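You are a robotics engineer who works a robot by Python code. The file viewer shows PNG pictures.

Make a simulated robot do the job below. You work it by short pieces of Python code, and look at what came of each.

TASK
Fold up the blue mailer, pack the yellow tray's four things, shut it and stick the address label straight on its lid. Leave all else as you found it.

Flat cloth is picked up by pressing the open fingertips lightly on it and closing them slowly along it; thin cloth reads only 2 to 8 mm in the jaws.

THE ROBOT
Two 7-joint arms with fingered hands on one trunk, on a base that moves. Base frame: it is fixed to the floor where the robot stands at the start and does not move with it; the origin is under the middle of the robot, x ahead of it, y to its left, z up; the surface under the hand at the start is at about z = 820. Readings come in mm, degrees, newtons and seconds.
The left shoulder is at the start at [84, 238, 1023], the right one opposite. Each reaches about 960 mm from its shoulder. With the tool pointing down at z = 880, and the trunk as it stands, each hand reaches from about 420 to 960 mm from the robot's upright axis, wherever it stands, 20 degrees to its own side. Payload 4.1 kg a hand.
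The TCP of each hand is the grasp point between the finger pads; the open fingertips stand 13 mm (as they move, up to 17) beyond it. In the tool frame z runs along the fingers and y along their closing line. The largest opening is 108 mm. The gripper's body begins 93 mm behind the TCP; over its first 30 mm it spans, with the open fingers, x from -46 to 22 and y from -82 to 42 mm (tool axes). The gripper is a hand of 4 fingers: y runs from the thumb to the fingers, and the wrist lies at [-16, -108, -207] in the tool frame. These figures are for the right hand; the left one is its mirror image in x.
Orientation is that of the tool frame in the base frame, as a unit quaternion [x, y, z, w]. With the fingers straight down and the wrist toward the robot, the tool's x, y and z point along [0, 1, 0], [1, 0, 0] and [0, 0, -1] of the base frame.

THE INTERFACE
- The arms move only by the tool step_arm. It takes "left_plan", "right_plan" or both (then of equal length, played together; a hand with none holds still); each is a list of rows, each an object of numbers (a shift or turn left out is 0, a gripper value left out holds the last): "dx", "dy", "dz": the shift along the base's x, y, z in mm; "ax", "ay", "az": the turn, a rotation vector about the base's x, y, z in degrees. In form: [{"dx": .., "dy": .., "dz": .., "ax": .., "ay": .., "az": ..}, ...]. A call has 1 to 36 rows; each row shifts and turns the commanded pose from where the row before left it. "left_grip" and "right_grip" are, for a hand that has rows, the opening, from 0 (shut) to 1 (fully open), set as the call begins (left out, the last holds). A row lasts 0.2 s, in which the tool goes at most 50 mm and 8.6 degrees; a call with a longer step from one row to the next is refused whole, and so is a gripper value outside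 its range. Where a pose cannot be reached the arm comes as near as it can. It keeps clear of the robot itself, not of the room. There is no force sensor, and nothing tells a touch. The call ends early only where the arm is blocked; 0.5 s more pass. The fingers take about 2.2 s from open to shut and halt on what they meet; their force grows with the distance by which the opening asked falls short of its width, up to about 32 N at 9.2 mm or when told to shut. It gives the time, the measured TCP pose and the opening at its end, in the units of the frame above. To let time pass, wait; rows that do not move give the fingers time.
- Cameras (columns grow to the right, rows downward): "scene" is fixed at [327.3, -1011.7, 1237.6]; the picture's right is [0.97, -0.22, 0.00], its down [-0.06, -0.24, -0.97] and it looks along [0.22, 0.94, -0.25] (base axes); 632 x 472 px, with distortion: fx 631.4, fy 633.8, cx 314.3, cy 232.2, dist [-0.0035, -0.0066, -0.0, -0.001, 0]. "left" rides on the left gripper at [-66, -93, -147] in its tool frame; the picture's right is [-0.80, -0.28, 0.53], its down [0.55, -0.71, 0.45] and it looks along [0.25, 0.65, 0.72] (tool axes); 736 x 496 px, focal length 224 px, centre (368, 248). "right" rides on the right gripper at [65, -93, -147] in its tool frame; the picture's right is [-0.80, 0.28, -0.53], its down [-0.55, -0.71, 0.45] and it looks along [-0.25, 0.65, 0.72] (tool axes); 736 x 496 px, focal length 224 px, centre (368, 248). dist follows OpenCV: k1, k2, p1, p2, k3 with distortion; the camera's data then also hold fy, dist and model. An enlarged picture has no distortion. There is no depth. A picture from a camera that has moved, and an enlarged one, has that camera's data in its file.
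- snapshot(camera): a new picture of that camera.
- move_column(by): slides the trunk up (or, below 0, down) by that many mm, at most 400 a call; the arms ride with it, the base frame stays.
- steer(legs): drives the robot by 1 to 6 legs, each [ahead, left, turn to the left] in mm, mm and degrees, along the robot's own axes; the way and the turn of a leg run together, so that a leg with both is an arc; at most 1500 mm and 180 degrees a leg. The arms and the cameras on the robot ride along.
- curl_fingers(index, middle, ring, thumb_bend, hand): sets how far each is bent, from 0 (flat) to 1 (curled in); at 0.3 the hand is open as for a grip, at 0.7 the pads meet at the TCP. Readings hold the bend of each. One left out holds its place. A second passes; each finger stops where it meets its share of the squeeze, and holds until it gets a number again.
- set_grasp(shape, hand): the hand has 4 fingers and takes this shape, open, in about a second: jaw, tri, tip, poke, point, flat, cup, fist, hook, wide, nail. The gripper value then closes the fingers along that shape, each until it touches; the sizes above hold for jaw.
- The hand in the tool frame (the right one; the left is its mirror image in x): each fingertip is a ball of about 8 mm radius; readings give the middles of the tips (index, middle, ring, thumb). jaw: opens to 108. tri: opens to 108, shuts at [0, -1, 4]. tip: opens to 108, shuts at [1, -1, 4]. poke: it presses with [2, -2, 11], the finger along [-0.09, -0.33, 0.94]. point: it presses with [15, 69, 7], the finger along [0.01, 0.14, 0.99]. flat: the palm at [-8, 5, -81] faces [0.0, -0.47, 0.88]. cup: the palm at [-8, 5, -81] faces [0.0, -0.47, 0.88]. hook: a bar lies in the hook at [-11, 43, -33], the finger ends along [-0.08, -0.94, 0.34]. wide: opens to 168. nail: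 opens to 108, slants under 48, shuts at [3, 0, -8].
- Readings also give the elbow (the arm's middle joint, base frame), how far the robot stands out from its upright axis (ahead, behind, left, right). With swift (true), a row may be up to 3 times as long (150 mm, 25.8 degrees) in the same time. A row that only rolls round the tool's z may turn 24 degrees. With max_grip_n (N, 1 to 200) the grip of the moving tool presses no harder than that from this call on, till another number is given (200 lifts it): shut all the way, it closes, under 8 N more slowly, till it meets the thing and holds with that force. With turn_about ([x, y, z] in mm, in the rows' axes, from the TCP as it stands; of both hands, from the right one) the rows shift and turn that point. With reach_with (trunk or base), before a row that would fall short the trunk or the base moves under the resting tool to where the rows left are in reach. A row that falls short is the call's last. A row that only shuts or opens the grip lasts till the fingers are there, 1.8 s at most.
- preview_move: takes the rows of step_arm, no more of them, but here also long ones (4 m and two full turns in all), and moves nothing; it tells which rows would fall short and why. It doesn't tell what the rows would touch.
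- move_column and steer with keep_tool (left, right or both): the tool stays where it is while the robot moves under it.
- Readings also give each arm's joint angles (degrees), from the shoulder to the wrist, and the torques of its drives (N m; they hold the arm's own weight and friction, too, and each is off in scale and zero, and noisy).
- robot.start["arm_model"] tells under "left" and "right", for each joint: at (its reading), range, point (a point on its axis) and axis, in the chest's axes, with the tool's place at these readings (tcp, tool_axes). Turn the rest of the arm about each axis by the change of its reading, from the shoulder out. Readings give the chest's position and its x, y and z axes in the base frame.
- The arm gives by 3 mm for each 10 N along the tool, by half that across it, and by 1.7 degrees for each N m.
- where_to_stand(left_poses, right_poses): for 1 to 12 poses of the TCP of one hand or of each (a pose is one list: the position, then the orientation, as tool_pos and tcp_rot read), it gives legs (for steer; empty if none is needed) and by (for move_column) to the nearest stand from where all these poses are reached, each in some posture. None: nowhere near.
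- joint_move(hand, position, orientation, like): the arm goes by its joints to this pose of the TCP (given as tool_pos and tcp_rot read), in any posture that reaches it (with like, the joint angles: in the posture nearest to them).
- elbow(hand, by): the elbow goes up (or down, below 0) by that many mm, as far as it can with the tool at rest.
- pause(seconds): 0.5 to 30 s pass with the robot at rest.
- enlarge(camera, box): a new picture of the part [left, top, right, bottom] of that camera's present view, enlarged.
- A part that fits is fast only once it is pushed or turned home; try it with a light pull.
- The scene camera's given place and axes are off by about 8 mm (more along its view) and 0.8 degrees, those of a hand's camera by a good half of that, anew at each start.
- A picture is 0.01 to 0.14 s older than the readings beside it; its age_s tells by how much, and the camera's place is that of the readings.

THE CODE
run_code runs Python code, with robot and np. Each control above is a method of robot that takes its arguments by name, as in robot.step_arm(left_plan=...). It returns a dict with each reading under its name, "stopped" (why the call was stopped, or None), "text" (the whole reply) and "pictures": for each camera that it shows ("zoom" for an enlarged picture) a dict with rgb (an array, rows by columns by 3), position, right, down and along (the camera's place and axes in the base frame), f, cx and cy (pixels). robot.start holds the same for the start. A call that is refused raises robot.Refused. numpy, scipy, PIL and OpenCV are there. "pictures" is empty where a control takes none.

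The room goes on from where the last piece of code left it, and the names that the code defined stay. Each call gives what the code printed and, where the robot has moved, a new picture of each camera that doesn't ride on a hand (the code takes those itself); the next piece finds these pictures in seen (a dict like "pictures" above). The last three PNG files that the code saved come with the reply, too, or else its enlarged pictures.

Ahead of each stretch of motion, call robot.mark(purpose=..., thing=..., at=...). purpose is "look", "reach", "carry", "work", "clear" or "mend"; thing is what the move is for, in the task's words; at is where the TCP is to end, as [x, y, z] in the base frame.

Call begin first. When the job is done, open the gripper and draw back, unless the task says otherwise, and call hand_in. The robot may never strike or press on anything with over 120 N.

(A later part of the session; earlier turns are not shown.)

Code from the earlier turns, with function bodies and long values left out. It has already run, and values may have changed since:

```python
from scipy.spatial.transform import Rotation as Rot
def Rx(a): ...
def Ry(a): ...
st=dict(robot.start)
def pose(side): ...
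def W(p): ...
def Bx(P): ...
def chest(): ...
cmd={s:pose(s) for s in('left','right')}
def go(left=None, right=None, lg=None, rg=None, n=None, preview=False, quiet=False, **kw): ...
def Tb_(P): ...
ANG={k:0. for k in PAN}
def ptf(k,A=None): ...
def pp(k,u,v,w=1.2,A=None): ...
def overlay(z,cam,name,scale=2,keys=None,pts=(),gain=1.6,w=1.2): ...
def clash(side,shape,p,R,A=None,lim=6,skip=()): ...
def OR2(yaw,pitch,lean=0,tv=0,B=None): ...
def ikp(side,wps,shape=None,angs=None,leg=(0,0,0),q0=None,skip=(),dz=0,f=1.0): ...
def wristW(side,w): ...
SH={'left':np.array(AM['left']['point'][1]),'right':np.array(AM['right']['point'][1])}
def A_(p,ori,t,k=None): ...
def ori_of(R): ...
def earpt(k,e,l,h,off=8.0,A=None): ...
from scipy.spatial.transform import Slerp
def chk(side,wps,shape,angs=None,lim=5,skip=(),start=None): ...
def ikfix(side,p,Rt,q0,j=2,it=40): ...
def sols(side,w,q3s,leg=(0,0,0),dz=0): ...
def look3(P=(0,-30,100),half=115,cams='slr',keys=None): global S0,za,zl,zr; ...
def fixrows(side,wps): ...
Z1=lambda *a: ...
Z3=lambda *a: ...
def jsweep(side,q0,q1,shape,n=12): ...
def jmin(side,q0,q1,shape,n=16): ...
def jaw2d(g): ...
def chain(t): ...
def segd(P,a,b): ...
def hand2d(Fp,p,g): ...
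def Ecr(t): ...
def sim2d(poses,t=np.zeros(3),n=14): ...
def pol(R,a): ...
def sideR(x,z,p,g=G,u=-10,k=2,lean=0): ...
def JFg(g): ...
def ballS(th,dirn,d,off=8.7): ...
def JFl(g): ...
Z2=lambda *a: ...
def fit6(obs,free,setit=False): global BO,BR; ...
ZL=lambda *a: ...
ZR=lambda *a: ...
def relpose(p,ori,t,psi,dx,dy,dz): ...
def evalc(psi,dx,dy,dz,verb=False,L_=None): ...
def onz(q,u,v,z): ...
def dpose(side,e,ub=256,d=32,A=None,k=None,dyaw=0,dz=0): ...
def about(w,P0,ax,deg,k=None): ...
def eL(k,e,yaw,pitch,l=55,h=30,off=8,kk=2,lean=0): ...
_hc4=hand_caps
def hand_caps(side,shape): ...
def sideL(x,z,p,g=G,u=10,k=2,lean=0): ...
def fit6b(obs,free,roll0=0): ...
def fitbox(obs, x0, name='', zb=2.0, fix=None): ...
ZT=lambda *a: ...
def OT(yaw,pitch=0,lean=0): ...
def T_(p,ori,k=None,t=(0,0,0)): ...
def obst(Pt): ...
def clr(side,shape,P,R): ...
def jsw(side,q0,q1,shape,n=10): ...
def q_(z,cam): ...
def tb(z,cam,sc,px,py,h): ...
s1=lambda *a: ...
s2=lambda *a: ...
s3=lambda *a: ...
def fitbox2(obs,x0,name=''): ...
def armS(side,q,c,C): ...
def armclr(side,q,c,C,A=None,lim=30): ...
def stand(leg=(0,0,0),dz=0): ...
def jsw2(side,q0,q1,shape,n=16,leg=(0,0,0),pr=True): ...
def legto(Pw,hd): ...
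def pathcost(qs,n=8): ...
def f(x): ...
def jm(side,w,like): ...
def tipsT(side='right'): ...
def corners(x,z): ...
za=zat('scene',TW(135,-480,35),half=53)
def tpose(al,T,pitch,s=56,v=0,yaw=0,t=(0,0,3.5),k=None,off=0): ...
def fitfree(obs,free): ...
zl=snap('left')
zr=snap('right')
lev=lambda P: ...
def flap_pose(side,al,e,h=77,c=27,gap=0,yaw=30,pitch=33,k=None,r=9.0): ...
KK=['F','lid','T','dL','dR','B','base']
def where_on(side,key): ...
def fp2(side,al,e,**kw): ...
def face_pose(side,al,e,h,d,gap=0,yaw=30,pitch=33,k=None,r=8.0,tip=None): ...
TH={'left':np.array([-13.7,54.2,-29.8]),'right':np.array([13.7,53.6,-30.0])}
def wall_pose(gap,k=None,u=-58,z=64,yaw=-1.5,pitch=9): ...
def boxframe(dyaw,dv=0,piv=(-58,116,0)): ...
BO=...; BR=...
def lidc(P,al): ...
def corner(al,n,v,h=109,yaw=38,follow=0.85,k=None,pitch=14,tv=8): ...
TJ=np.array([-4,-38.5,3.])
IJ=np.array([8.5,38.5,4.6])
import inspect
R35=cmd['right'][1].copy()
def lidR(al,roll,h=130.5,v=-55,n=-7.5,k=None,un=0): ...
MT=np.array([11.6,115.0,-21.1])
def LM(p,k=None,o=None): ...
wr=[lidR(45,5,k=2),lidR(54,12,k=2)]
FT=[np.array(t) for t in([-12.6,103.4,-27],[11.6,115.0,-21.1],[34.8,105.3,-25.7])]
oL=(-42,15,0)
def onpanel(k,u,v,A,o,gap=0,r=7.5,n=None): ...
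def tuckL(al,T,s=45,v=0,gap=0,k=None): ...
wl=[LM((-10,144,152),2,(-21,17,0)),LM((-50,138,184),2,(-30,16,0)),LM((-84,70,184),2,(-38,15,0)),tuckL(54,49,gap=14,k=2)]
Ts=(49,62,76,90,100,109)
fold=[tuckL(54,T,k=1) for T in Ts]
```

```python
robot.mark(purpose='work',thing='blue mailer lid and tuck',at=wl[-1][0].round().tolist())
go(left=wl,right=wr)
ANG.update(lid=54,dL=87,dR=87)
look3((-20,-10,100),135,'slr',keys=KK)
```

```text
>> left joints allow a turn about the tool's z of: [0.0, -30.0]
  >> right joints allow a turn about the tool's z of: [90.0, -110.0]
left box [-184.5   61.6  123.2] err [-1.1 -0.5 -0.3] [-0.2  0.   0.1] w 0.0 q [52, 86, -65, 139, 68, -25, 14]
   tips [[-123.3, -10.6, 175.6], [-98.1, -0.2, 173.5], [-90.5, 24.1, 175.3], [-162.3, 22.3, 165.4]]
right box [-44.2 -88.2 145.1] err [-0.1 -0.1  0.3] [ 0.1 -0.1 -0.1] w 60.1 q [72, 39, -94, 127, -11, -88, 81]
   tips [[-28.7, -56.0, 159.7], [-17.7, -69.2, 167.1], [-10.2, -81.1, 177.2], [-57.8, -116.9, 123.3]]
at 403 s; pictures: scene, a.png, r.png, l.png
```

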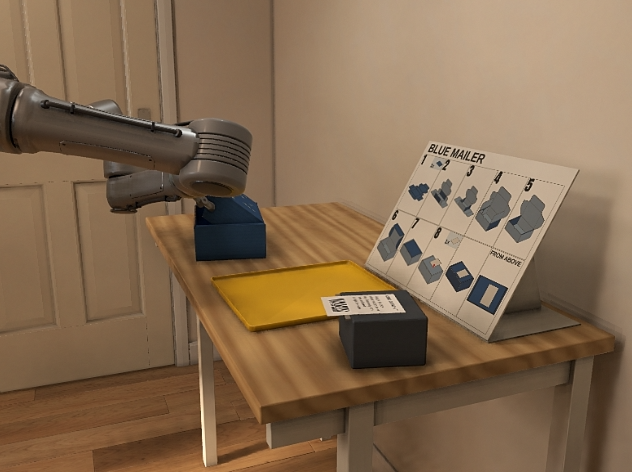

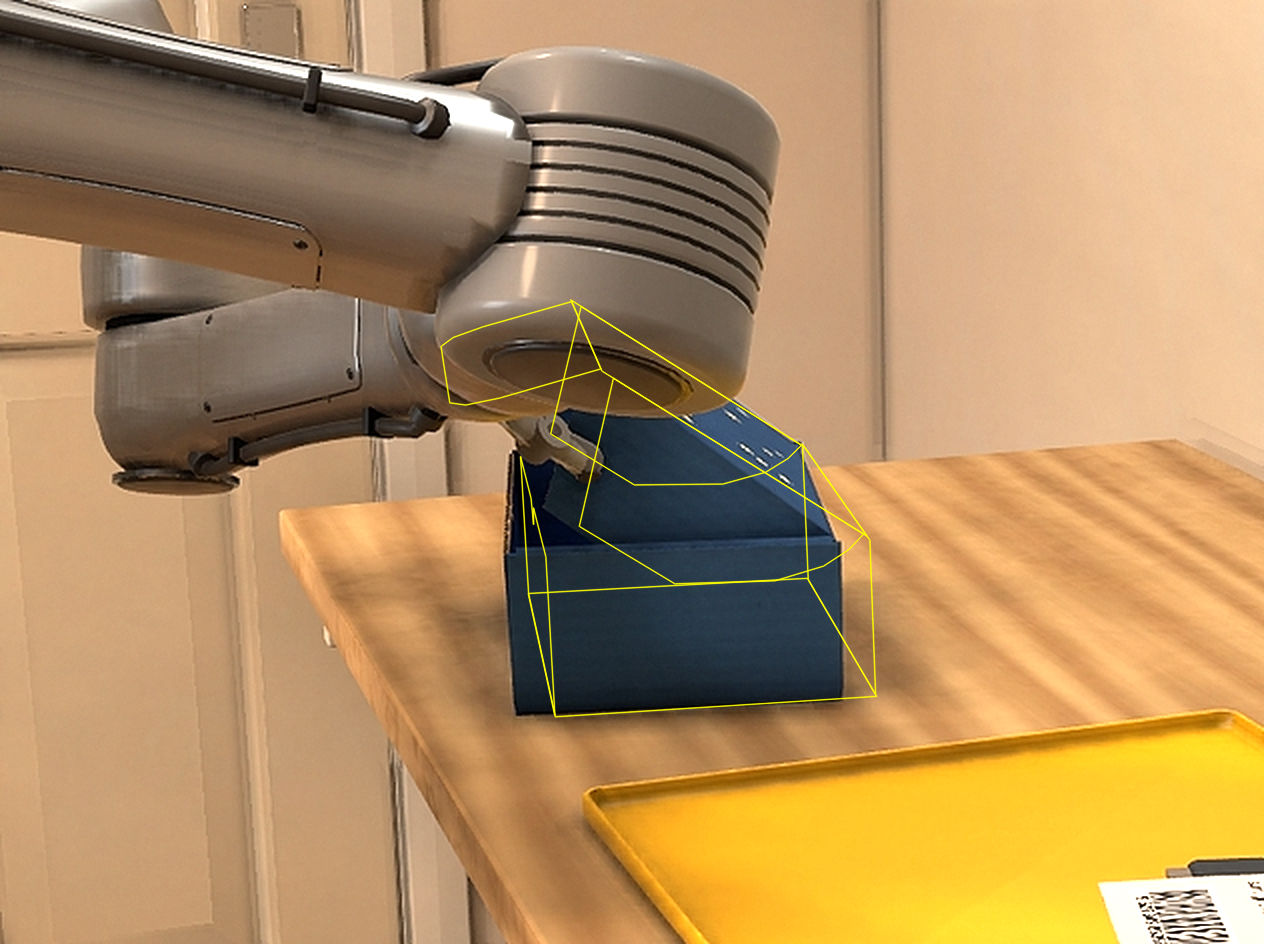

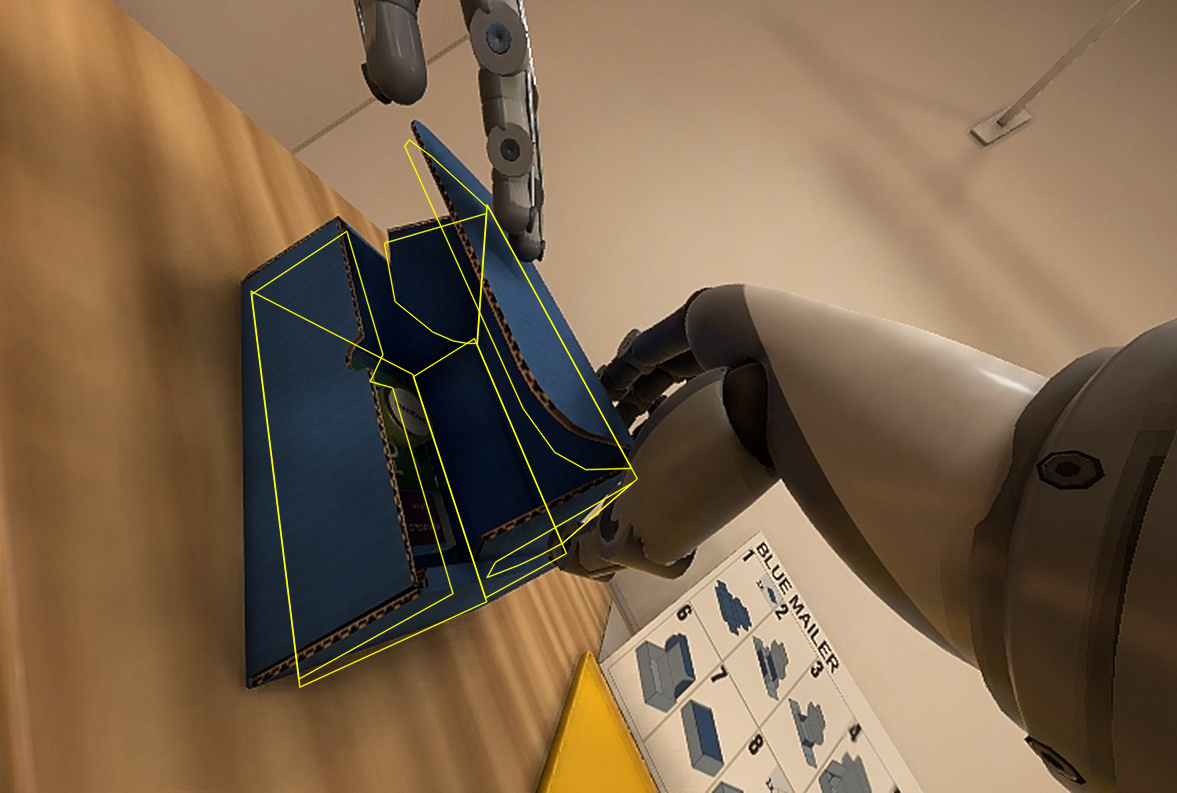

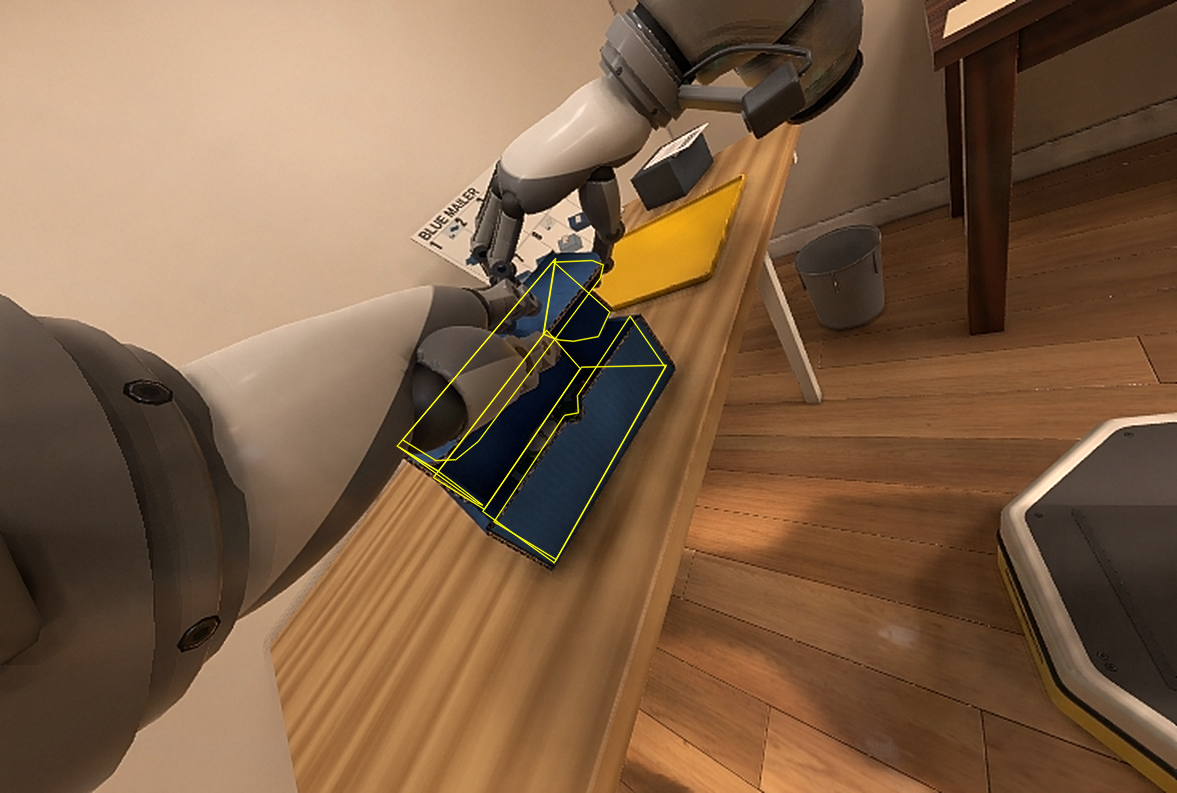

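```python
obs=[(za,'scene',2.0,515,715,'base',-77.5,-116,0),(za,'scene',2.0,844,697,'base',77,-116,0),(za,'scene',2.0,839,541,'B',153,-115,0),
(za,'scene',2.0,505,552,'F',-153,-115,0),(za,'scene',2.0,512,451,'F',-153,115,0),
(zr,'right',1.6,338,217,'F',-153,114,0),(zr,'right',1.6,242,281,'base',-77.5,116,0),(zr,'right',1.6,247,688,'base',-77.5,-116,0),(zr,'right',1.6,420,594,'F',-153,-113,0),
(zr,'right',1.6,388,229,'dL',271.8,171.9,1.2),(zr,'right',1.6,481,538,'dR',271.8,-171.9,1.2),(zr,'right',1.6,414,122,'T',368,88,1.2),(zr,'right',1.6,629,447,'T',304,-99.5,1.2),
(zl,'left',1.6,552,571,'base',-77.5,116,0),(zl,'left',1.6,676,368,'base',-77.5,-116,0),(zl,'left',1.6,639,315,'F',-153,-114,0),(zl,'left',1.6,488,527,'F',-153,114,0)]
fit6(obs,['lid','dL','dR','T'],setit=True)
print(Tb_(BO),np.degrees(np.arctan2(BR[1,0],BR[0,0]))-9.15)
p,R=pose('right');print([lidc(p+R@np.array(t),ANG['lid']).tolist() for t in st['right_fingertips']])
print([Tb_(W((a,b,0))).round().tolist() for a in(-78,78) for b in(-116,116)])
overlay(za,'scene','a.png',scale=2.0,keys=KK);overlay(zr,'right','r.png',scale=1.6,gain=1.3,keys=KK);overlay(zl,'left','l.png',scale=1.6,gain=1.3,keys=KK)
```

```text
shift [-10.1   1.4  -3.3] roll,pitch,dz [0.1 0.1 1.4] {'lid': 52.1, 'dL': 86.1, 'dR': 90.6, 'T': 49.3} res [0.1 1.5 0.4 0.7 0.5 1.1 0.4 0.7 2.2 0.6 0.1 0.  1.1 0.5 0.6 0.6 1.5]
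[-40.32119076 -65.88877494   0.        ] -11.87897040385139
[[120.9, -10.8, -58.3], [115.8, -23.8, -70.9], [115.3, -36.8, -82.3], [119.6, 33.6, -120.8]]
[[-141.0, -163.0, 0.0], [-93.0, 64.0, 0.0], [12.0, -195.0, 0.0], [60.0, 32.0, 0.0]]
at 403 s; pictures: a.png, r.png, l.png
```

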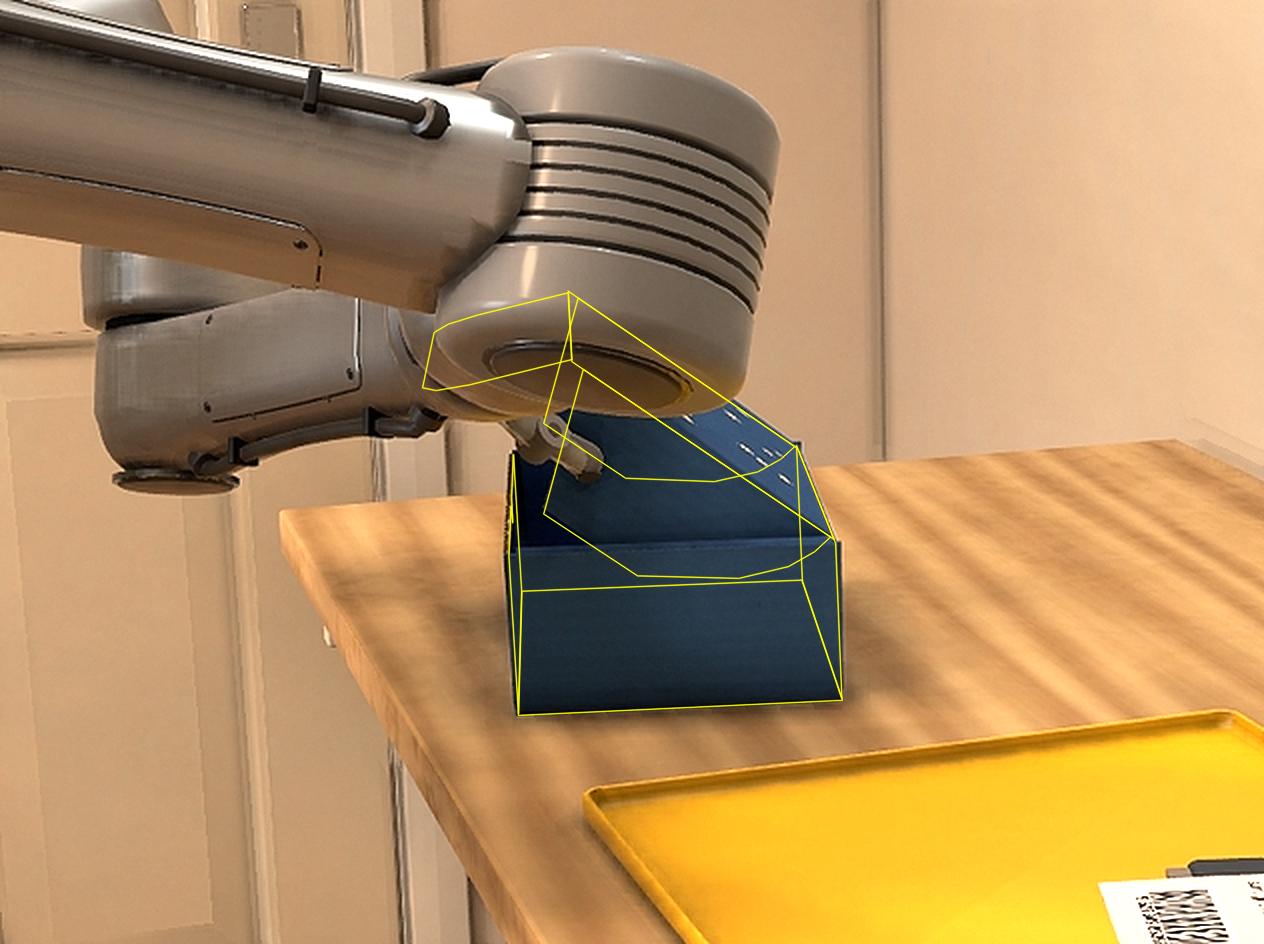

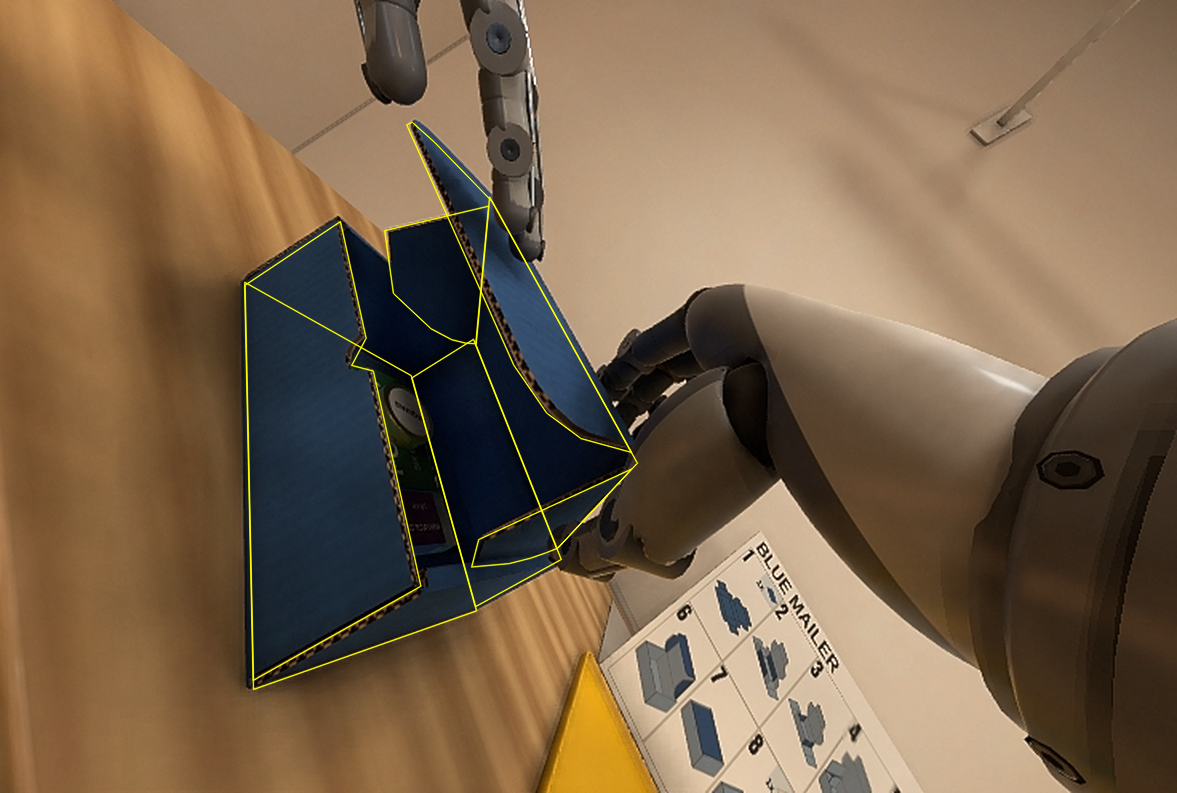

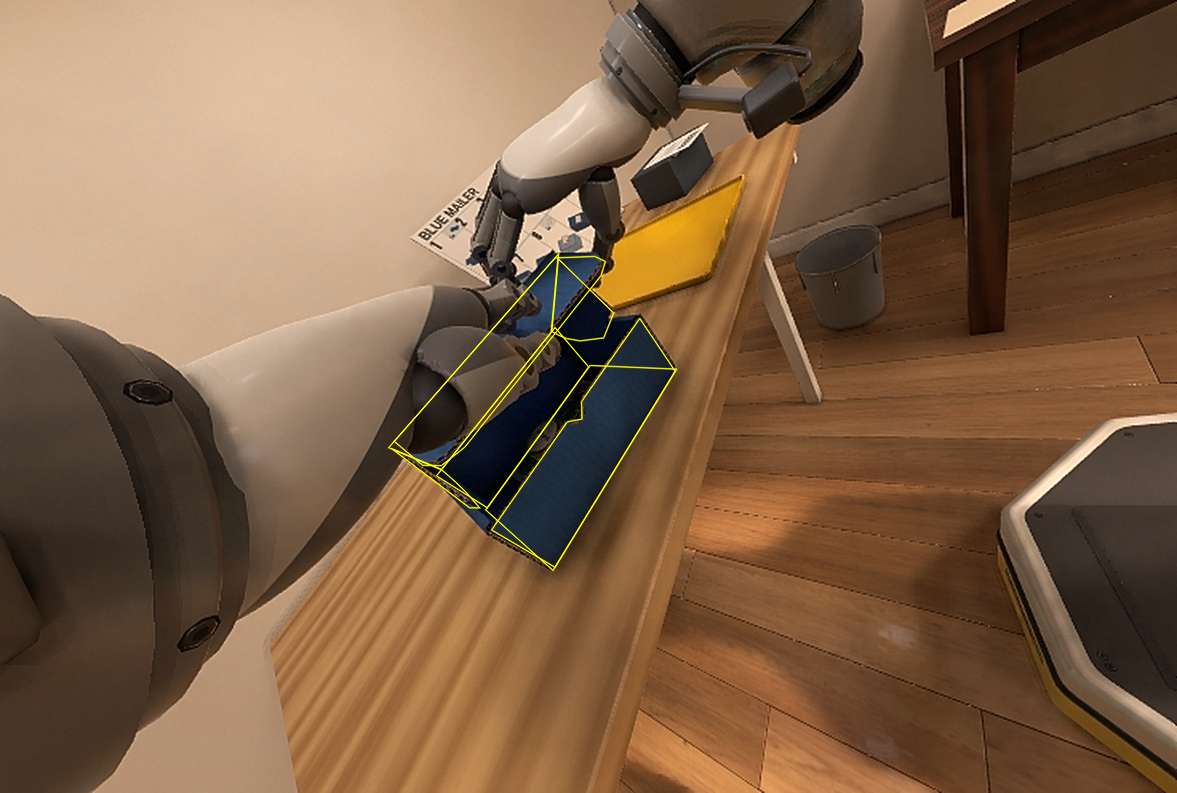

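```python
ANG.update(dL=87,dR=88)
oL=(-39,15,0)
al=52.3
Ts=(50,63,77,90,101,111)
fold=[tuckL(al,T,v=-8,k=k_) for T,k_ in zip(Ts,(2,1,1,1,1,1))]
chk('left',fold,'flat',[dict(lid=al,T=T) for T in Ts])
for w in fold: print([Bx(w[0]+w[1]@t).round().tolist() for t in FT+[TH['left']]])
print(pp('T',373,0,0,dict(ANG,lid=al,T=111)))
q=ikp('left',fold[-1:])
```

```text
0 [-180   49  114] wr 381 middle/T:-3 ring/T:-1
1 [-179   49  105] wr 384 middle/T:-2 ring/T:-1
2 [-176   49   96] wr 388 middle/T:-1 ring/T:-1
3 [-172   49   88] wr 394 middle/T:1 ring/T:-1
4 [-166   49   81] wr 399 middle/T:2 ring/T:-1
5 [-160   49   77] wr 405 middle/T:3 ring/T:-1
[[-116.0, -19.0, 167.0], [-91.0, -8.0, 164.0], [-85.0, 17.0, 166.0], [-154.0, 11.0, 157.0]]
[[-115.0, -19.0, 158.0], [-90.0, -8.0, 155.0], [-84.0, 17.0, 157.0], [-153.0, 11.0, 148.0]]
[[-112.0, -19.0, 148.0], [-87.0, -8.0, 146.0], [-81.0, 17.0, 148.0], [-150.0, 11.0, 138.0]]
[[-107.0, -19.0, 140.0], [-82.0, -8.0, 138.0], [-76.0, 17.0, 140.0], [-146.0, 11.0, 130.0]]
[[-102.0, -19.0, 134.0], [-77.0, -8.0, 132.0], [-71.0, 17.0, 133.0], [-140.0, 11.0, 124.0]]
[[-96.0, -19.0, 129.0], [-71.0, -8.0, 127.0], [-65.0, 17.0, 129.0], [-134.0, 11.0, 119.0]]
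[-65.34626414   0.          98.2178514 ]
[-160   49   77] [ 41  77 -57 133  66 -29   8] e 0.0 mg 11 elbT [-539.  361.  301.]
at 403 s; pictures: none, as the robot has not moved
```

```python
robot.mark(purpose='work',thing='blue mailer tuck flap',at=fold[-1][0].round().tolist())
go(left=fold)
ANG.update(T=110)
look3((-20,-10,100),135,'slr',keys=KK)
```

```text
>> left joints allow a turn about the tool's z of: [0.0, -140.0]
left box [-161.1   50.6   76.4] err [-0.6  1.1 -0.2] [-0.4 -0.4 -0.3] w 0.0 q [48, 80, -67, 134, 63, -24, 12]
   tips [[-97.1, -18.5, 129.6], [-72.3, -7.0, 127.6], [-66.5, 16.9, 130.1], [-137.5, 12.6, 118.9]]
at 405 s; pictures: scene, a.png, r.png, l.png
```

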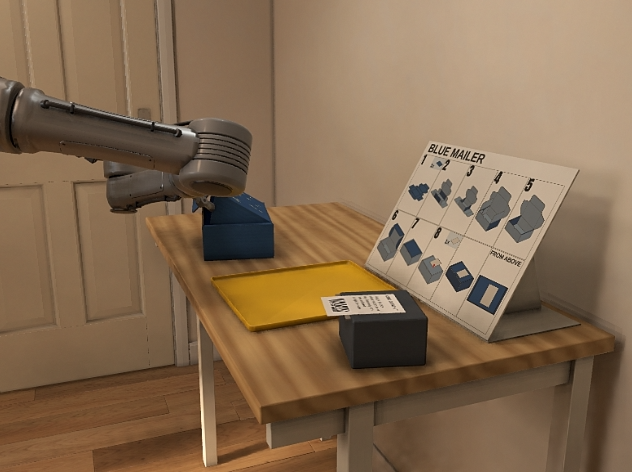

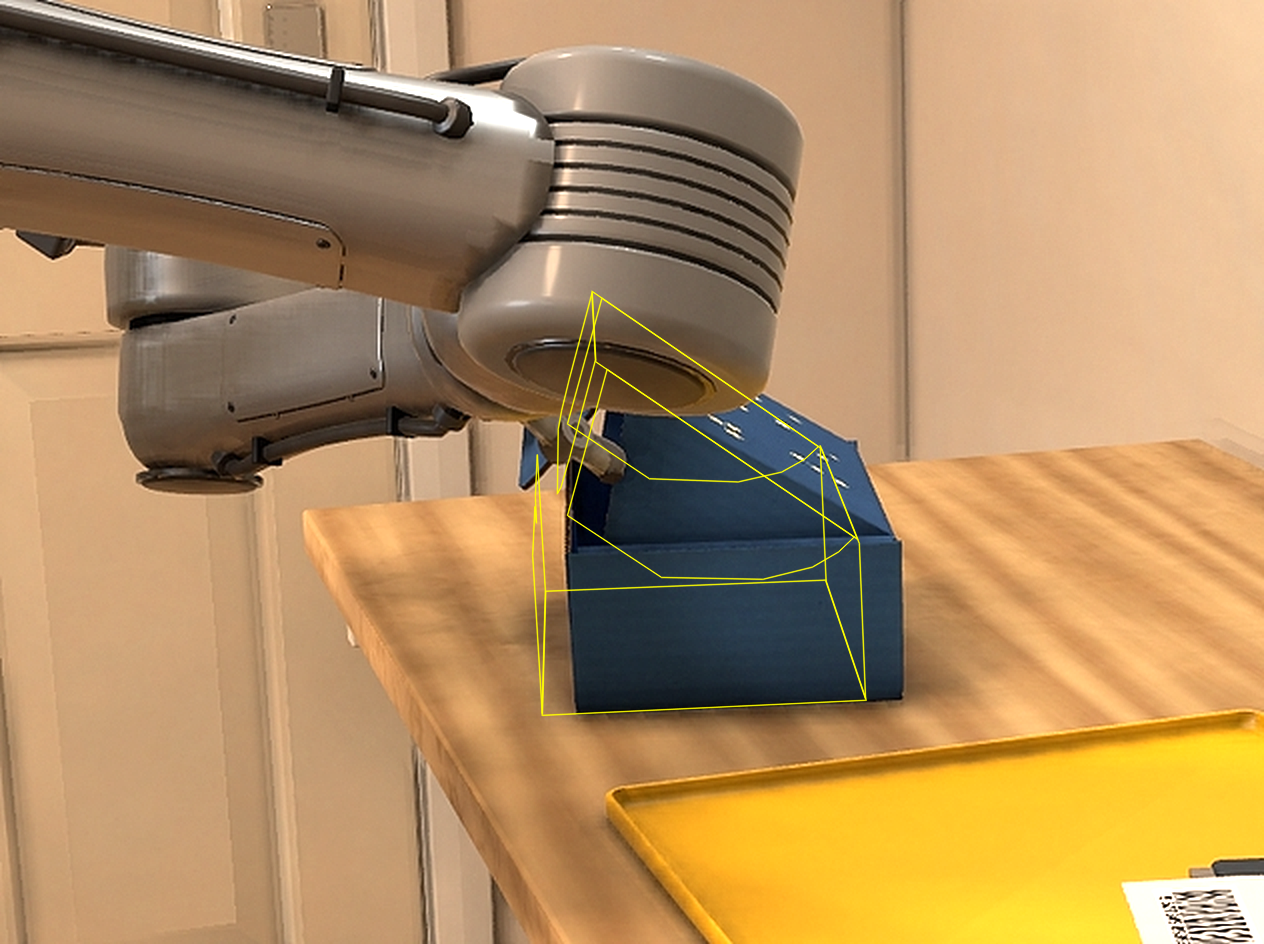

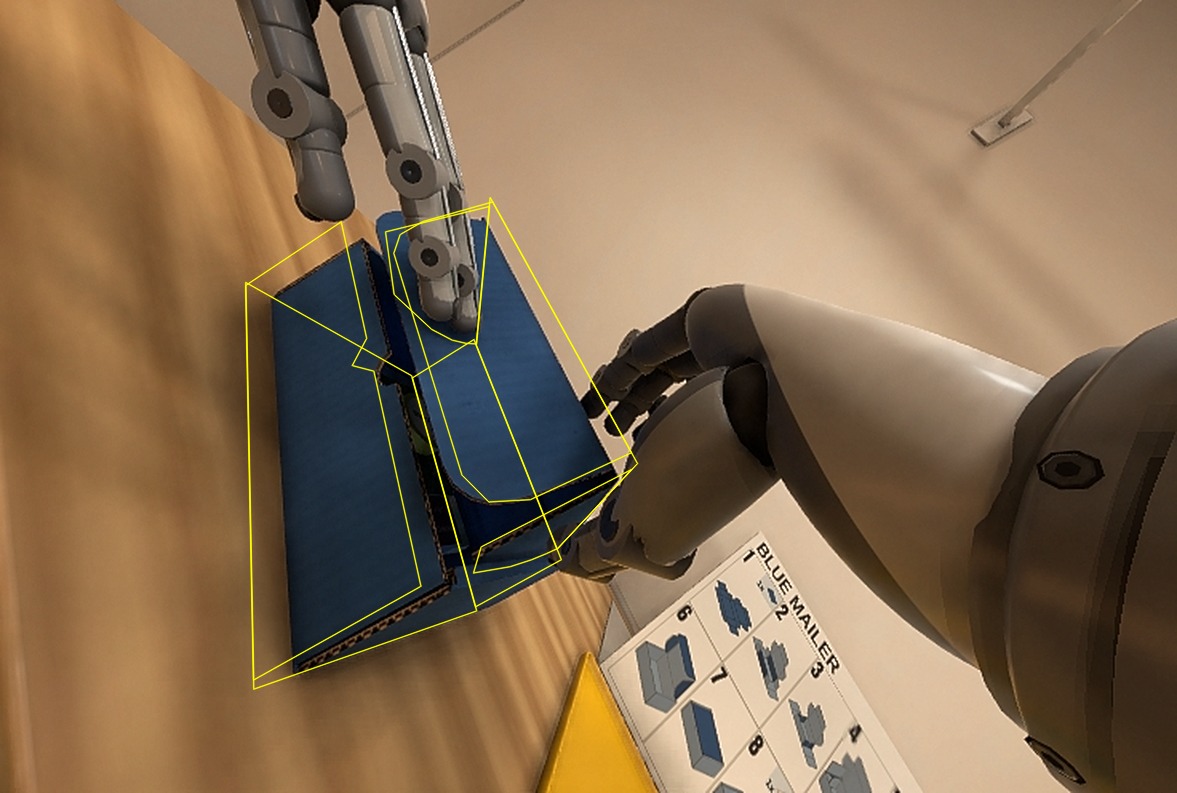

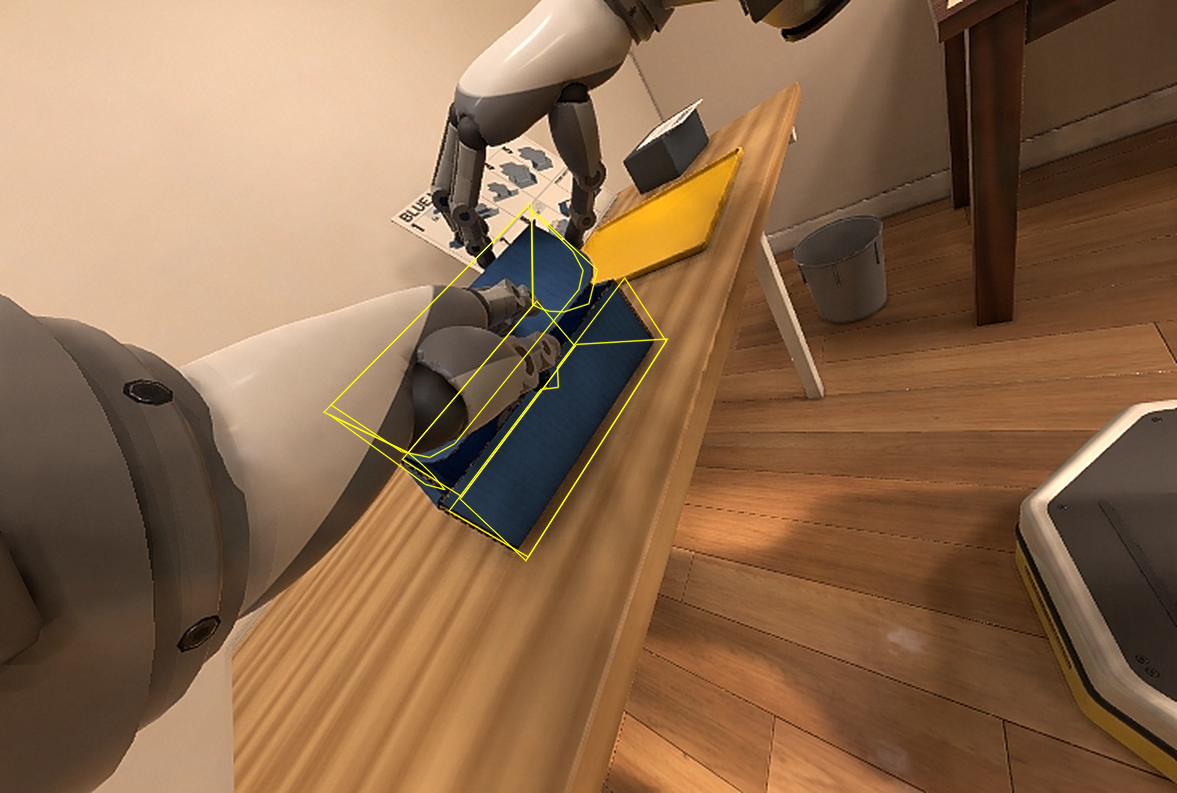

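```python
obs=[(za,'scene',2.0,576,713,'base',-77.5,-116,0),(za,'scene',2.0,903,697,'base',77,-116,0),(za,'scene',2.0,901,540,'B',153,-115,0),
(za,'scene',2.0,567,552,'F',-153,-115,0),(za,'scene',2.0,856,440,'B',153,115,0),(za,'scene',2.0,521,487,'T',373,-77,0),
(zr,'right',1.6,364,238,'F',-153,114,0),(zr,'right',1.6,272,295,'base',-77.5,116,0),(zr,'right',1.6,293,670,'base',-77.5,-116,0),(zr,'right',1.6,452,590,'F',-153,-113,0),
(zr,'right',1.6,486,219,'lid',302,104,0),(zr,'right',1.6,474,557,'dR',271.8,-171.9,1.2),(zr,'right',1.6,378,216,'T',368,88,1.2),(zr,'right',1.6,612,468,'T',304,-99.5,1.2),
(zl,'left',1.6,514,551,'base',-77.5,116,0),(zl,'left',1.6,653,338,'base',-77.5,-116,0),(zl,'left',1.6,617,281,'F',-153,-114,0),(zl,'left',1.6,442,506,'F',-153,114,0),(zl,'left',1.6,533,222,'T',304,-99.5,0)]
ANG.update(T=88,lid=57)
fit6(obs,['lid','dR','T'],setit=True)
print(Tb_(BO),np.degrees(np.arctan2(BR[1,0],BR[0,0]))-9.15)
p,R=pose('right');print([lidc(p+R@np.array(t),ANG['lid']).tolist() for t in st['right_fingertips']])
def tuckc(P):
    Rk,tk=ptf('T');x=Rk.T@(Bx(P)-tk);return np.round([x[0]-302,x[2],x[1]],1)
p,R=pose('left');print([tuckc(p+R@np.array(t)).tolist() for t in st['left_fingertips']])
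print(pp('T',373,0,0),pp('T',302,0,0))
overlay(za,'scene','a.png',scale=2.0,keys=KK);overlay(zr,'right','r.png',scale=1.6,gain=1.3,keys=KK);overlay(zl,'left','l.png',scale=1.6,gain=1.3,keys=KK)
```

```text
shift [17.8  0.  -0.1] roll,pitch,dz [ 0.1 -0.2  1.1] {'lid': 57.6, 'dR': 88.9, 'T': 80.2} res [0.8 0.5 1.3 0.9 1.3 1.3 0.4 1.  1.  2.6 1.  0.4 1.7 0.8 0.8 1.2 2.9 1.4
 0.1]
[-22.91879473 -69.50974867   0.        ] -11.93818080400052
[[134.4, -13.5, -58.0], [128.2, -25.8, -70.7], [126.4, -38.7, -82.1], [137.3, 30.8, -120.9]]
[[59.5, -29.1, -18.7], [44.8, -9.1, -7.1], [39.1, -6.3, 16.8], [94.0, -52.7, 12.4]]
[-100.36745049    0.          101.85525736] [-53.9393065    0.         155.57143226]
at 405 s; pictures: a.png, r.png, l.png
```

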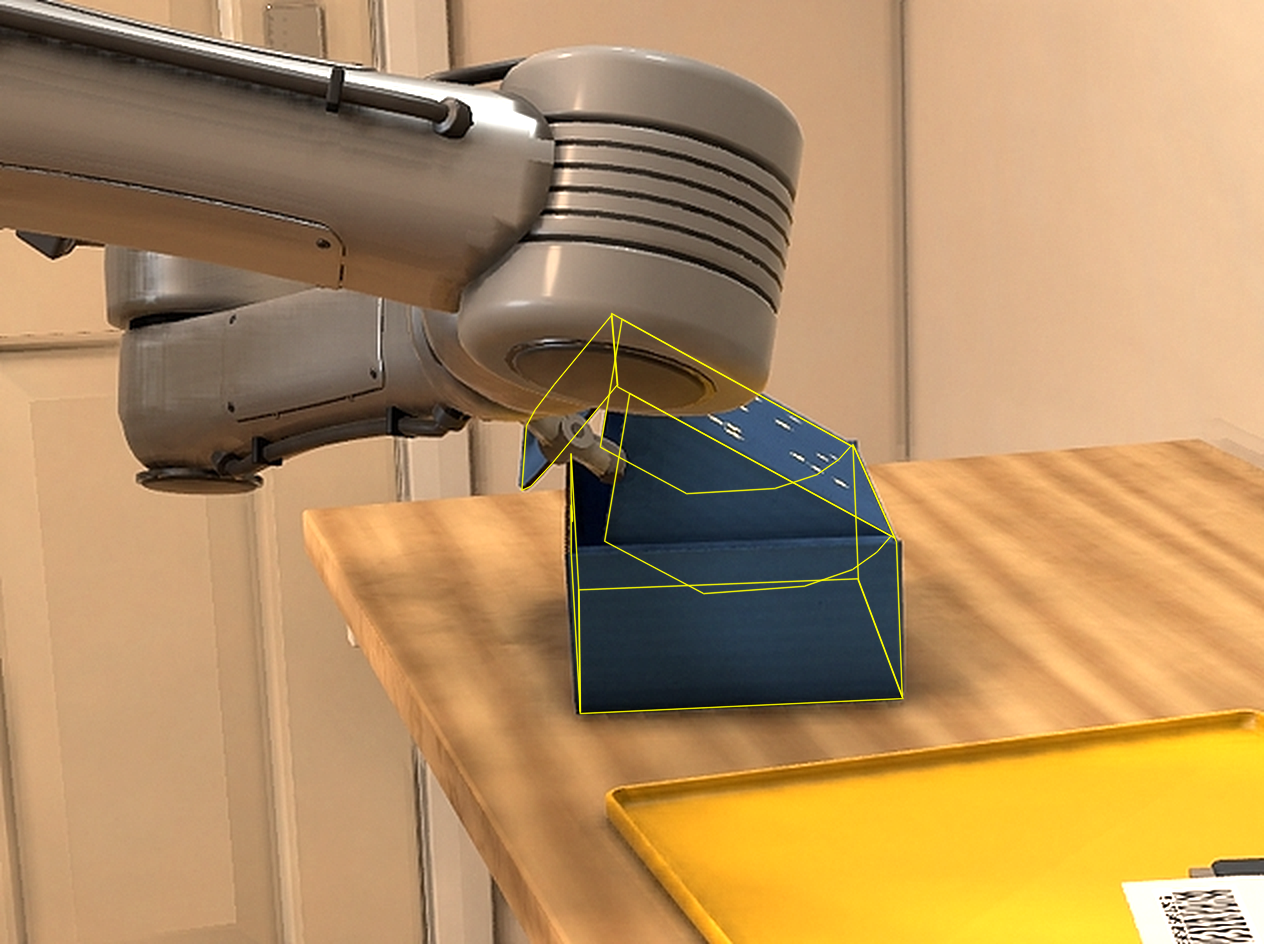

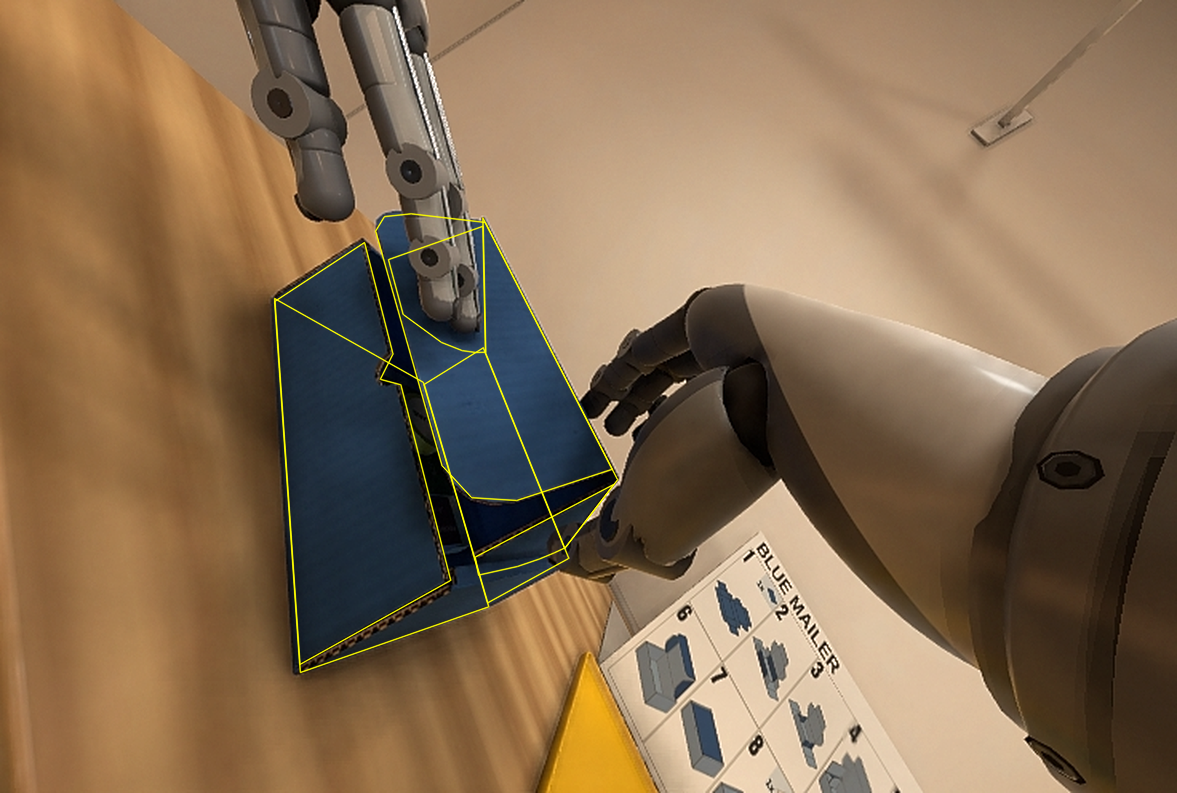

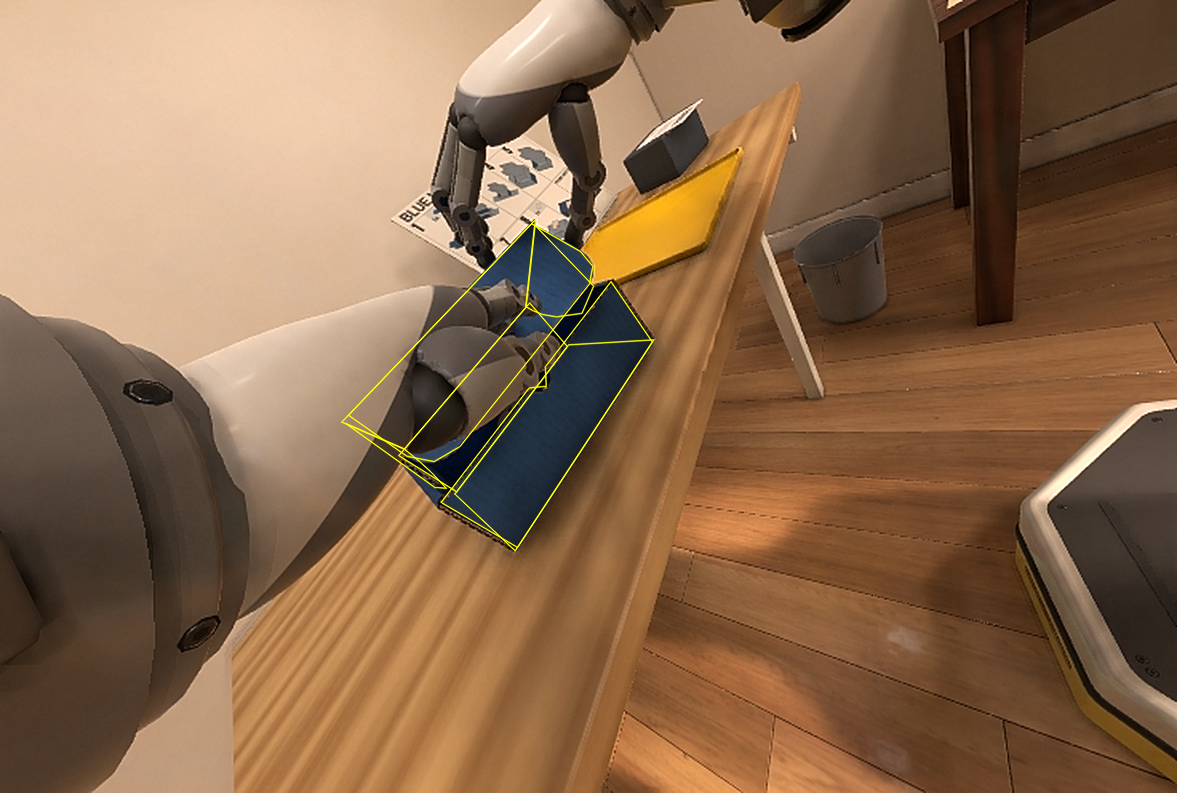

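```python
Rn=cmd['right'][1].copy()
def blend(R0,R1,t): return Slerp([0,1],Rot.from_matrix([R0,R1]))(t).as_matrix()
best=None
for yaw in(76,78,80,82,84):
    for lean in(0,-8):
        Rb=OR2(yaw,15,lean);d=BR.T@Rb@(IJ-TJ);print(yaw,lean,d.round(1),(BR.T@Rb[:,2]).round(2),round(np.degrees(Rot.from_matrix(Rb@Rn.T).magnitude())))
print(Bx(cmd['right'][0]+Rn@IJ),Bx(cmd['right'][0]+Rn@TJ))
c,C=chest();print(Bx(c+C@SH['right']),Bx(c+C@SH['left']))
```

```text
76 0 [ 6.  75.6 18.4] [ 0.06  0.25 -0.97] 43
76 -8 [ 3.3 75.6 19. ] [ 0.2   0.25 -0.95] 37
78 0 [ 3.3 75.8 18.4] [ 0.05  0.25 -0.97] 44
78 -8 [ 0.7 75.8 18.7] [ 0.19  0.25 -0.95] 39
80 0 [ 0.7 75.8 18.4] [ 0.04  0.25 -0.97] 45
80 -8 [-1.9 75.8 18.3] [ 0.18  0.25 -0.95] 40
82 0 [-2.  75.8 18.4] [ 0.04  0.26 -0.97] 47
82 -8 [-4.5 75.8 17.9] [ 0.17  0.26 -0.95] 42
84 0 [-4.6 75.7 18.4] [ 0.03  0.26 -0.97] 48
84 -8 [-7.1 75.7 17.6] [ 0.16  0.26 -0.95] 44
[-31.98920621 -57.36272986 159.36082285] [ -58.3744105  -121.1259746   122.94819297]
[-428.7412687  -499.48150938  372.59082   ] [-610.33376093  -66.69744295  351.55274   ]
at 405 s; pictures: none, as the robot has not moved
```

```python
for yaw in(76,79,82):
    Rb=OR2(yaw,13,-2);w=(W((86.5,24,66))-Rb@IJ,Rb);print(yaw,clash('right',0.56,w[0],w[1],lim=12))
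Rb=OR2(80,13,-2)
def IP(p,t,k): R=blend(Rn,Rb,t);return (W(p)-R@IJ,R,k)
wr=fixrows('right',[IP((-18,-56,176),0.12,1),IP((45,-30,165),0.55,3),IP((96,12,120),0.95,3),IP((94,24,68),1,2),IP((86.5,24,66),1,1)])
chk('right',wr,0.56,lim=10)
q=ikp('right',wr)
r=go(right=wr,preview=True)
print([w[2] for w in wr])
```

```text
76 index/B:2 thumb/B:-10 index/lid:3 thumb/lid:-10
79 index/B:2 thumb/B:-6 index/lid:3 thumb/lid:-6
82 index/B:2 thumb/B:-1 index/lid:3 thumb/lid:-1
0 [-31 -91 163] wr 379 index/lid:10 thumb/dR:6 thumb/lid:8
1 [ 39 -68 157] wr 471 thumb/lid:3 thumb/dR:3
2 [ 97 -27 116] wr 599 
3 [ 96 -15  64] wr 621 thumb/B:3 thumb/lid:3 index/B:10
4 [ 88 -15  62] wr 615 index/B:2 thumb/B:-4 index/lid:3 thumb/lid:-4
[-31 -91 163] [ 50  33 -65 126  -7 -80  50] e 0.0 mg 18 elbT [-231. -565.  158.] 
[ 39 -68 157] [ 58  41 -59 114  26 -57  39] e 0.0 mg 30 elbT [-207. -593.  224.] 
[ 97 -27 116] [ 65  35 -58  89  65 -46   7] e 0.0 mg 55 elbT [-183. -543.  254.] 
[ 96 -15  64] [ 61  30 -56  83  65 -46  -1] e 0.0 mg 53 elbT [-192. -519.  217.] 
[ 88 -15  62] [ 60  30 -55  84  63 -46   0] e 0.0 mg 53 elbT [-195. -520.  210.] 
every row is in reach
right fingertips at the last pose, as now bent (base frame): [[551.0, 480.0, 888.0], [569.0, 476.0, 888.0], [586.0, 472.0, 893.0], [547.0, 405.0, 872.0]]
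[1, 3, 3, 2, 1]
at 405 s; pictures: scene
```

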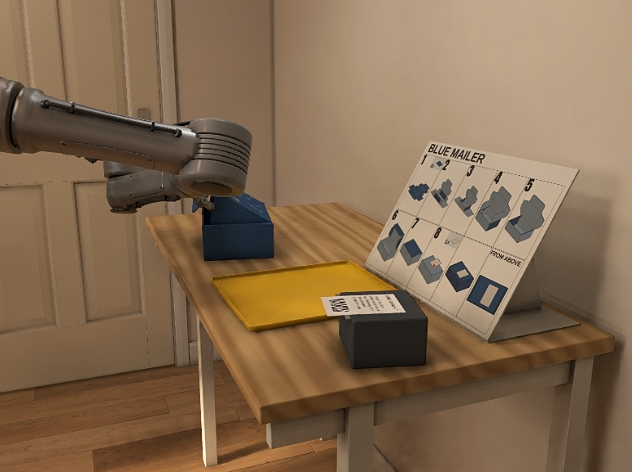

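```python
Rb=OR2(82,7,-1)
wr=fixrows('right',[IP((-18,-56,178),0.14,2),IP((45,-30,172),0.55,3),IP((96,12,122),0.95,3),IP((95,24,67),1,2),IP((86.5,24,65),1,1)])
chk('right',wr,0.56,lim=10)
q=ikp('right',wr[-1:])
print(Bx(wr[-1][0]+Rb@TJ),[w[2] for w in wr])
```

```text
0 [-31 -92 166] wr 379 thumb/dR:6 thumb/lid:8
1 [ 39 -69 167] wr 477 thumb/lid:6 thumb/dR:6
2 [ 98 -28 121] wr 615 
3 [ 98 -16  67] wr 638 thumb/B:9 thumb/lid:9
4 [ 90 -16  65] wr 631 index/B:2 thumb/B:0 index/lid:3 thumb/lid:0
[ 90 -16  65] [ 101   30 -132   75   35   12   80] e 0.0 mg 15 elbT [-168. -447.  437.] 
[ 88.35055793 -53.61503765  57.23524848] [2, 3, 3, 2, 1]
at 405 s; pictures: none, as the robot has not moved
```

```python
robot.mark(purpose='reach',thing='blue mailer back wall',at=wr[-1][0].round().tolist())
go(right=wr)
look3((0,-10,100),135,'slr',keys=KK)
```

```text
>> right joints allow a turn about the tool's z of: [0.0, 0.0]
right box [ 91.4 -14.7  66.5] err [1.9 0.9 1.6] [ 0.2 -0.1 -0.1] w 61.4 q [95, 34, -107, 82, 102, -16, 2]
   tips [[88.5, 24.1, 67.2], [107.0, 21.4, 67.4], [123.6, 19.5, 71.8], [90.7, -53.2, 58.2]]
at 408 s; pictures: scene, a.png, r.png, l.png
```

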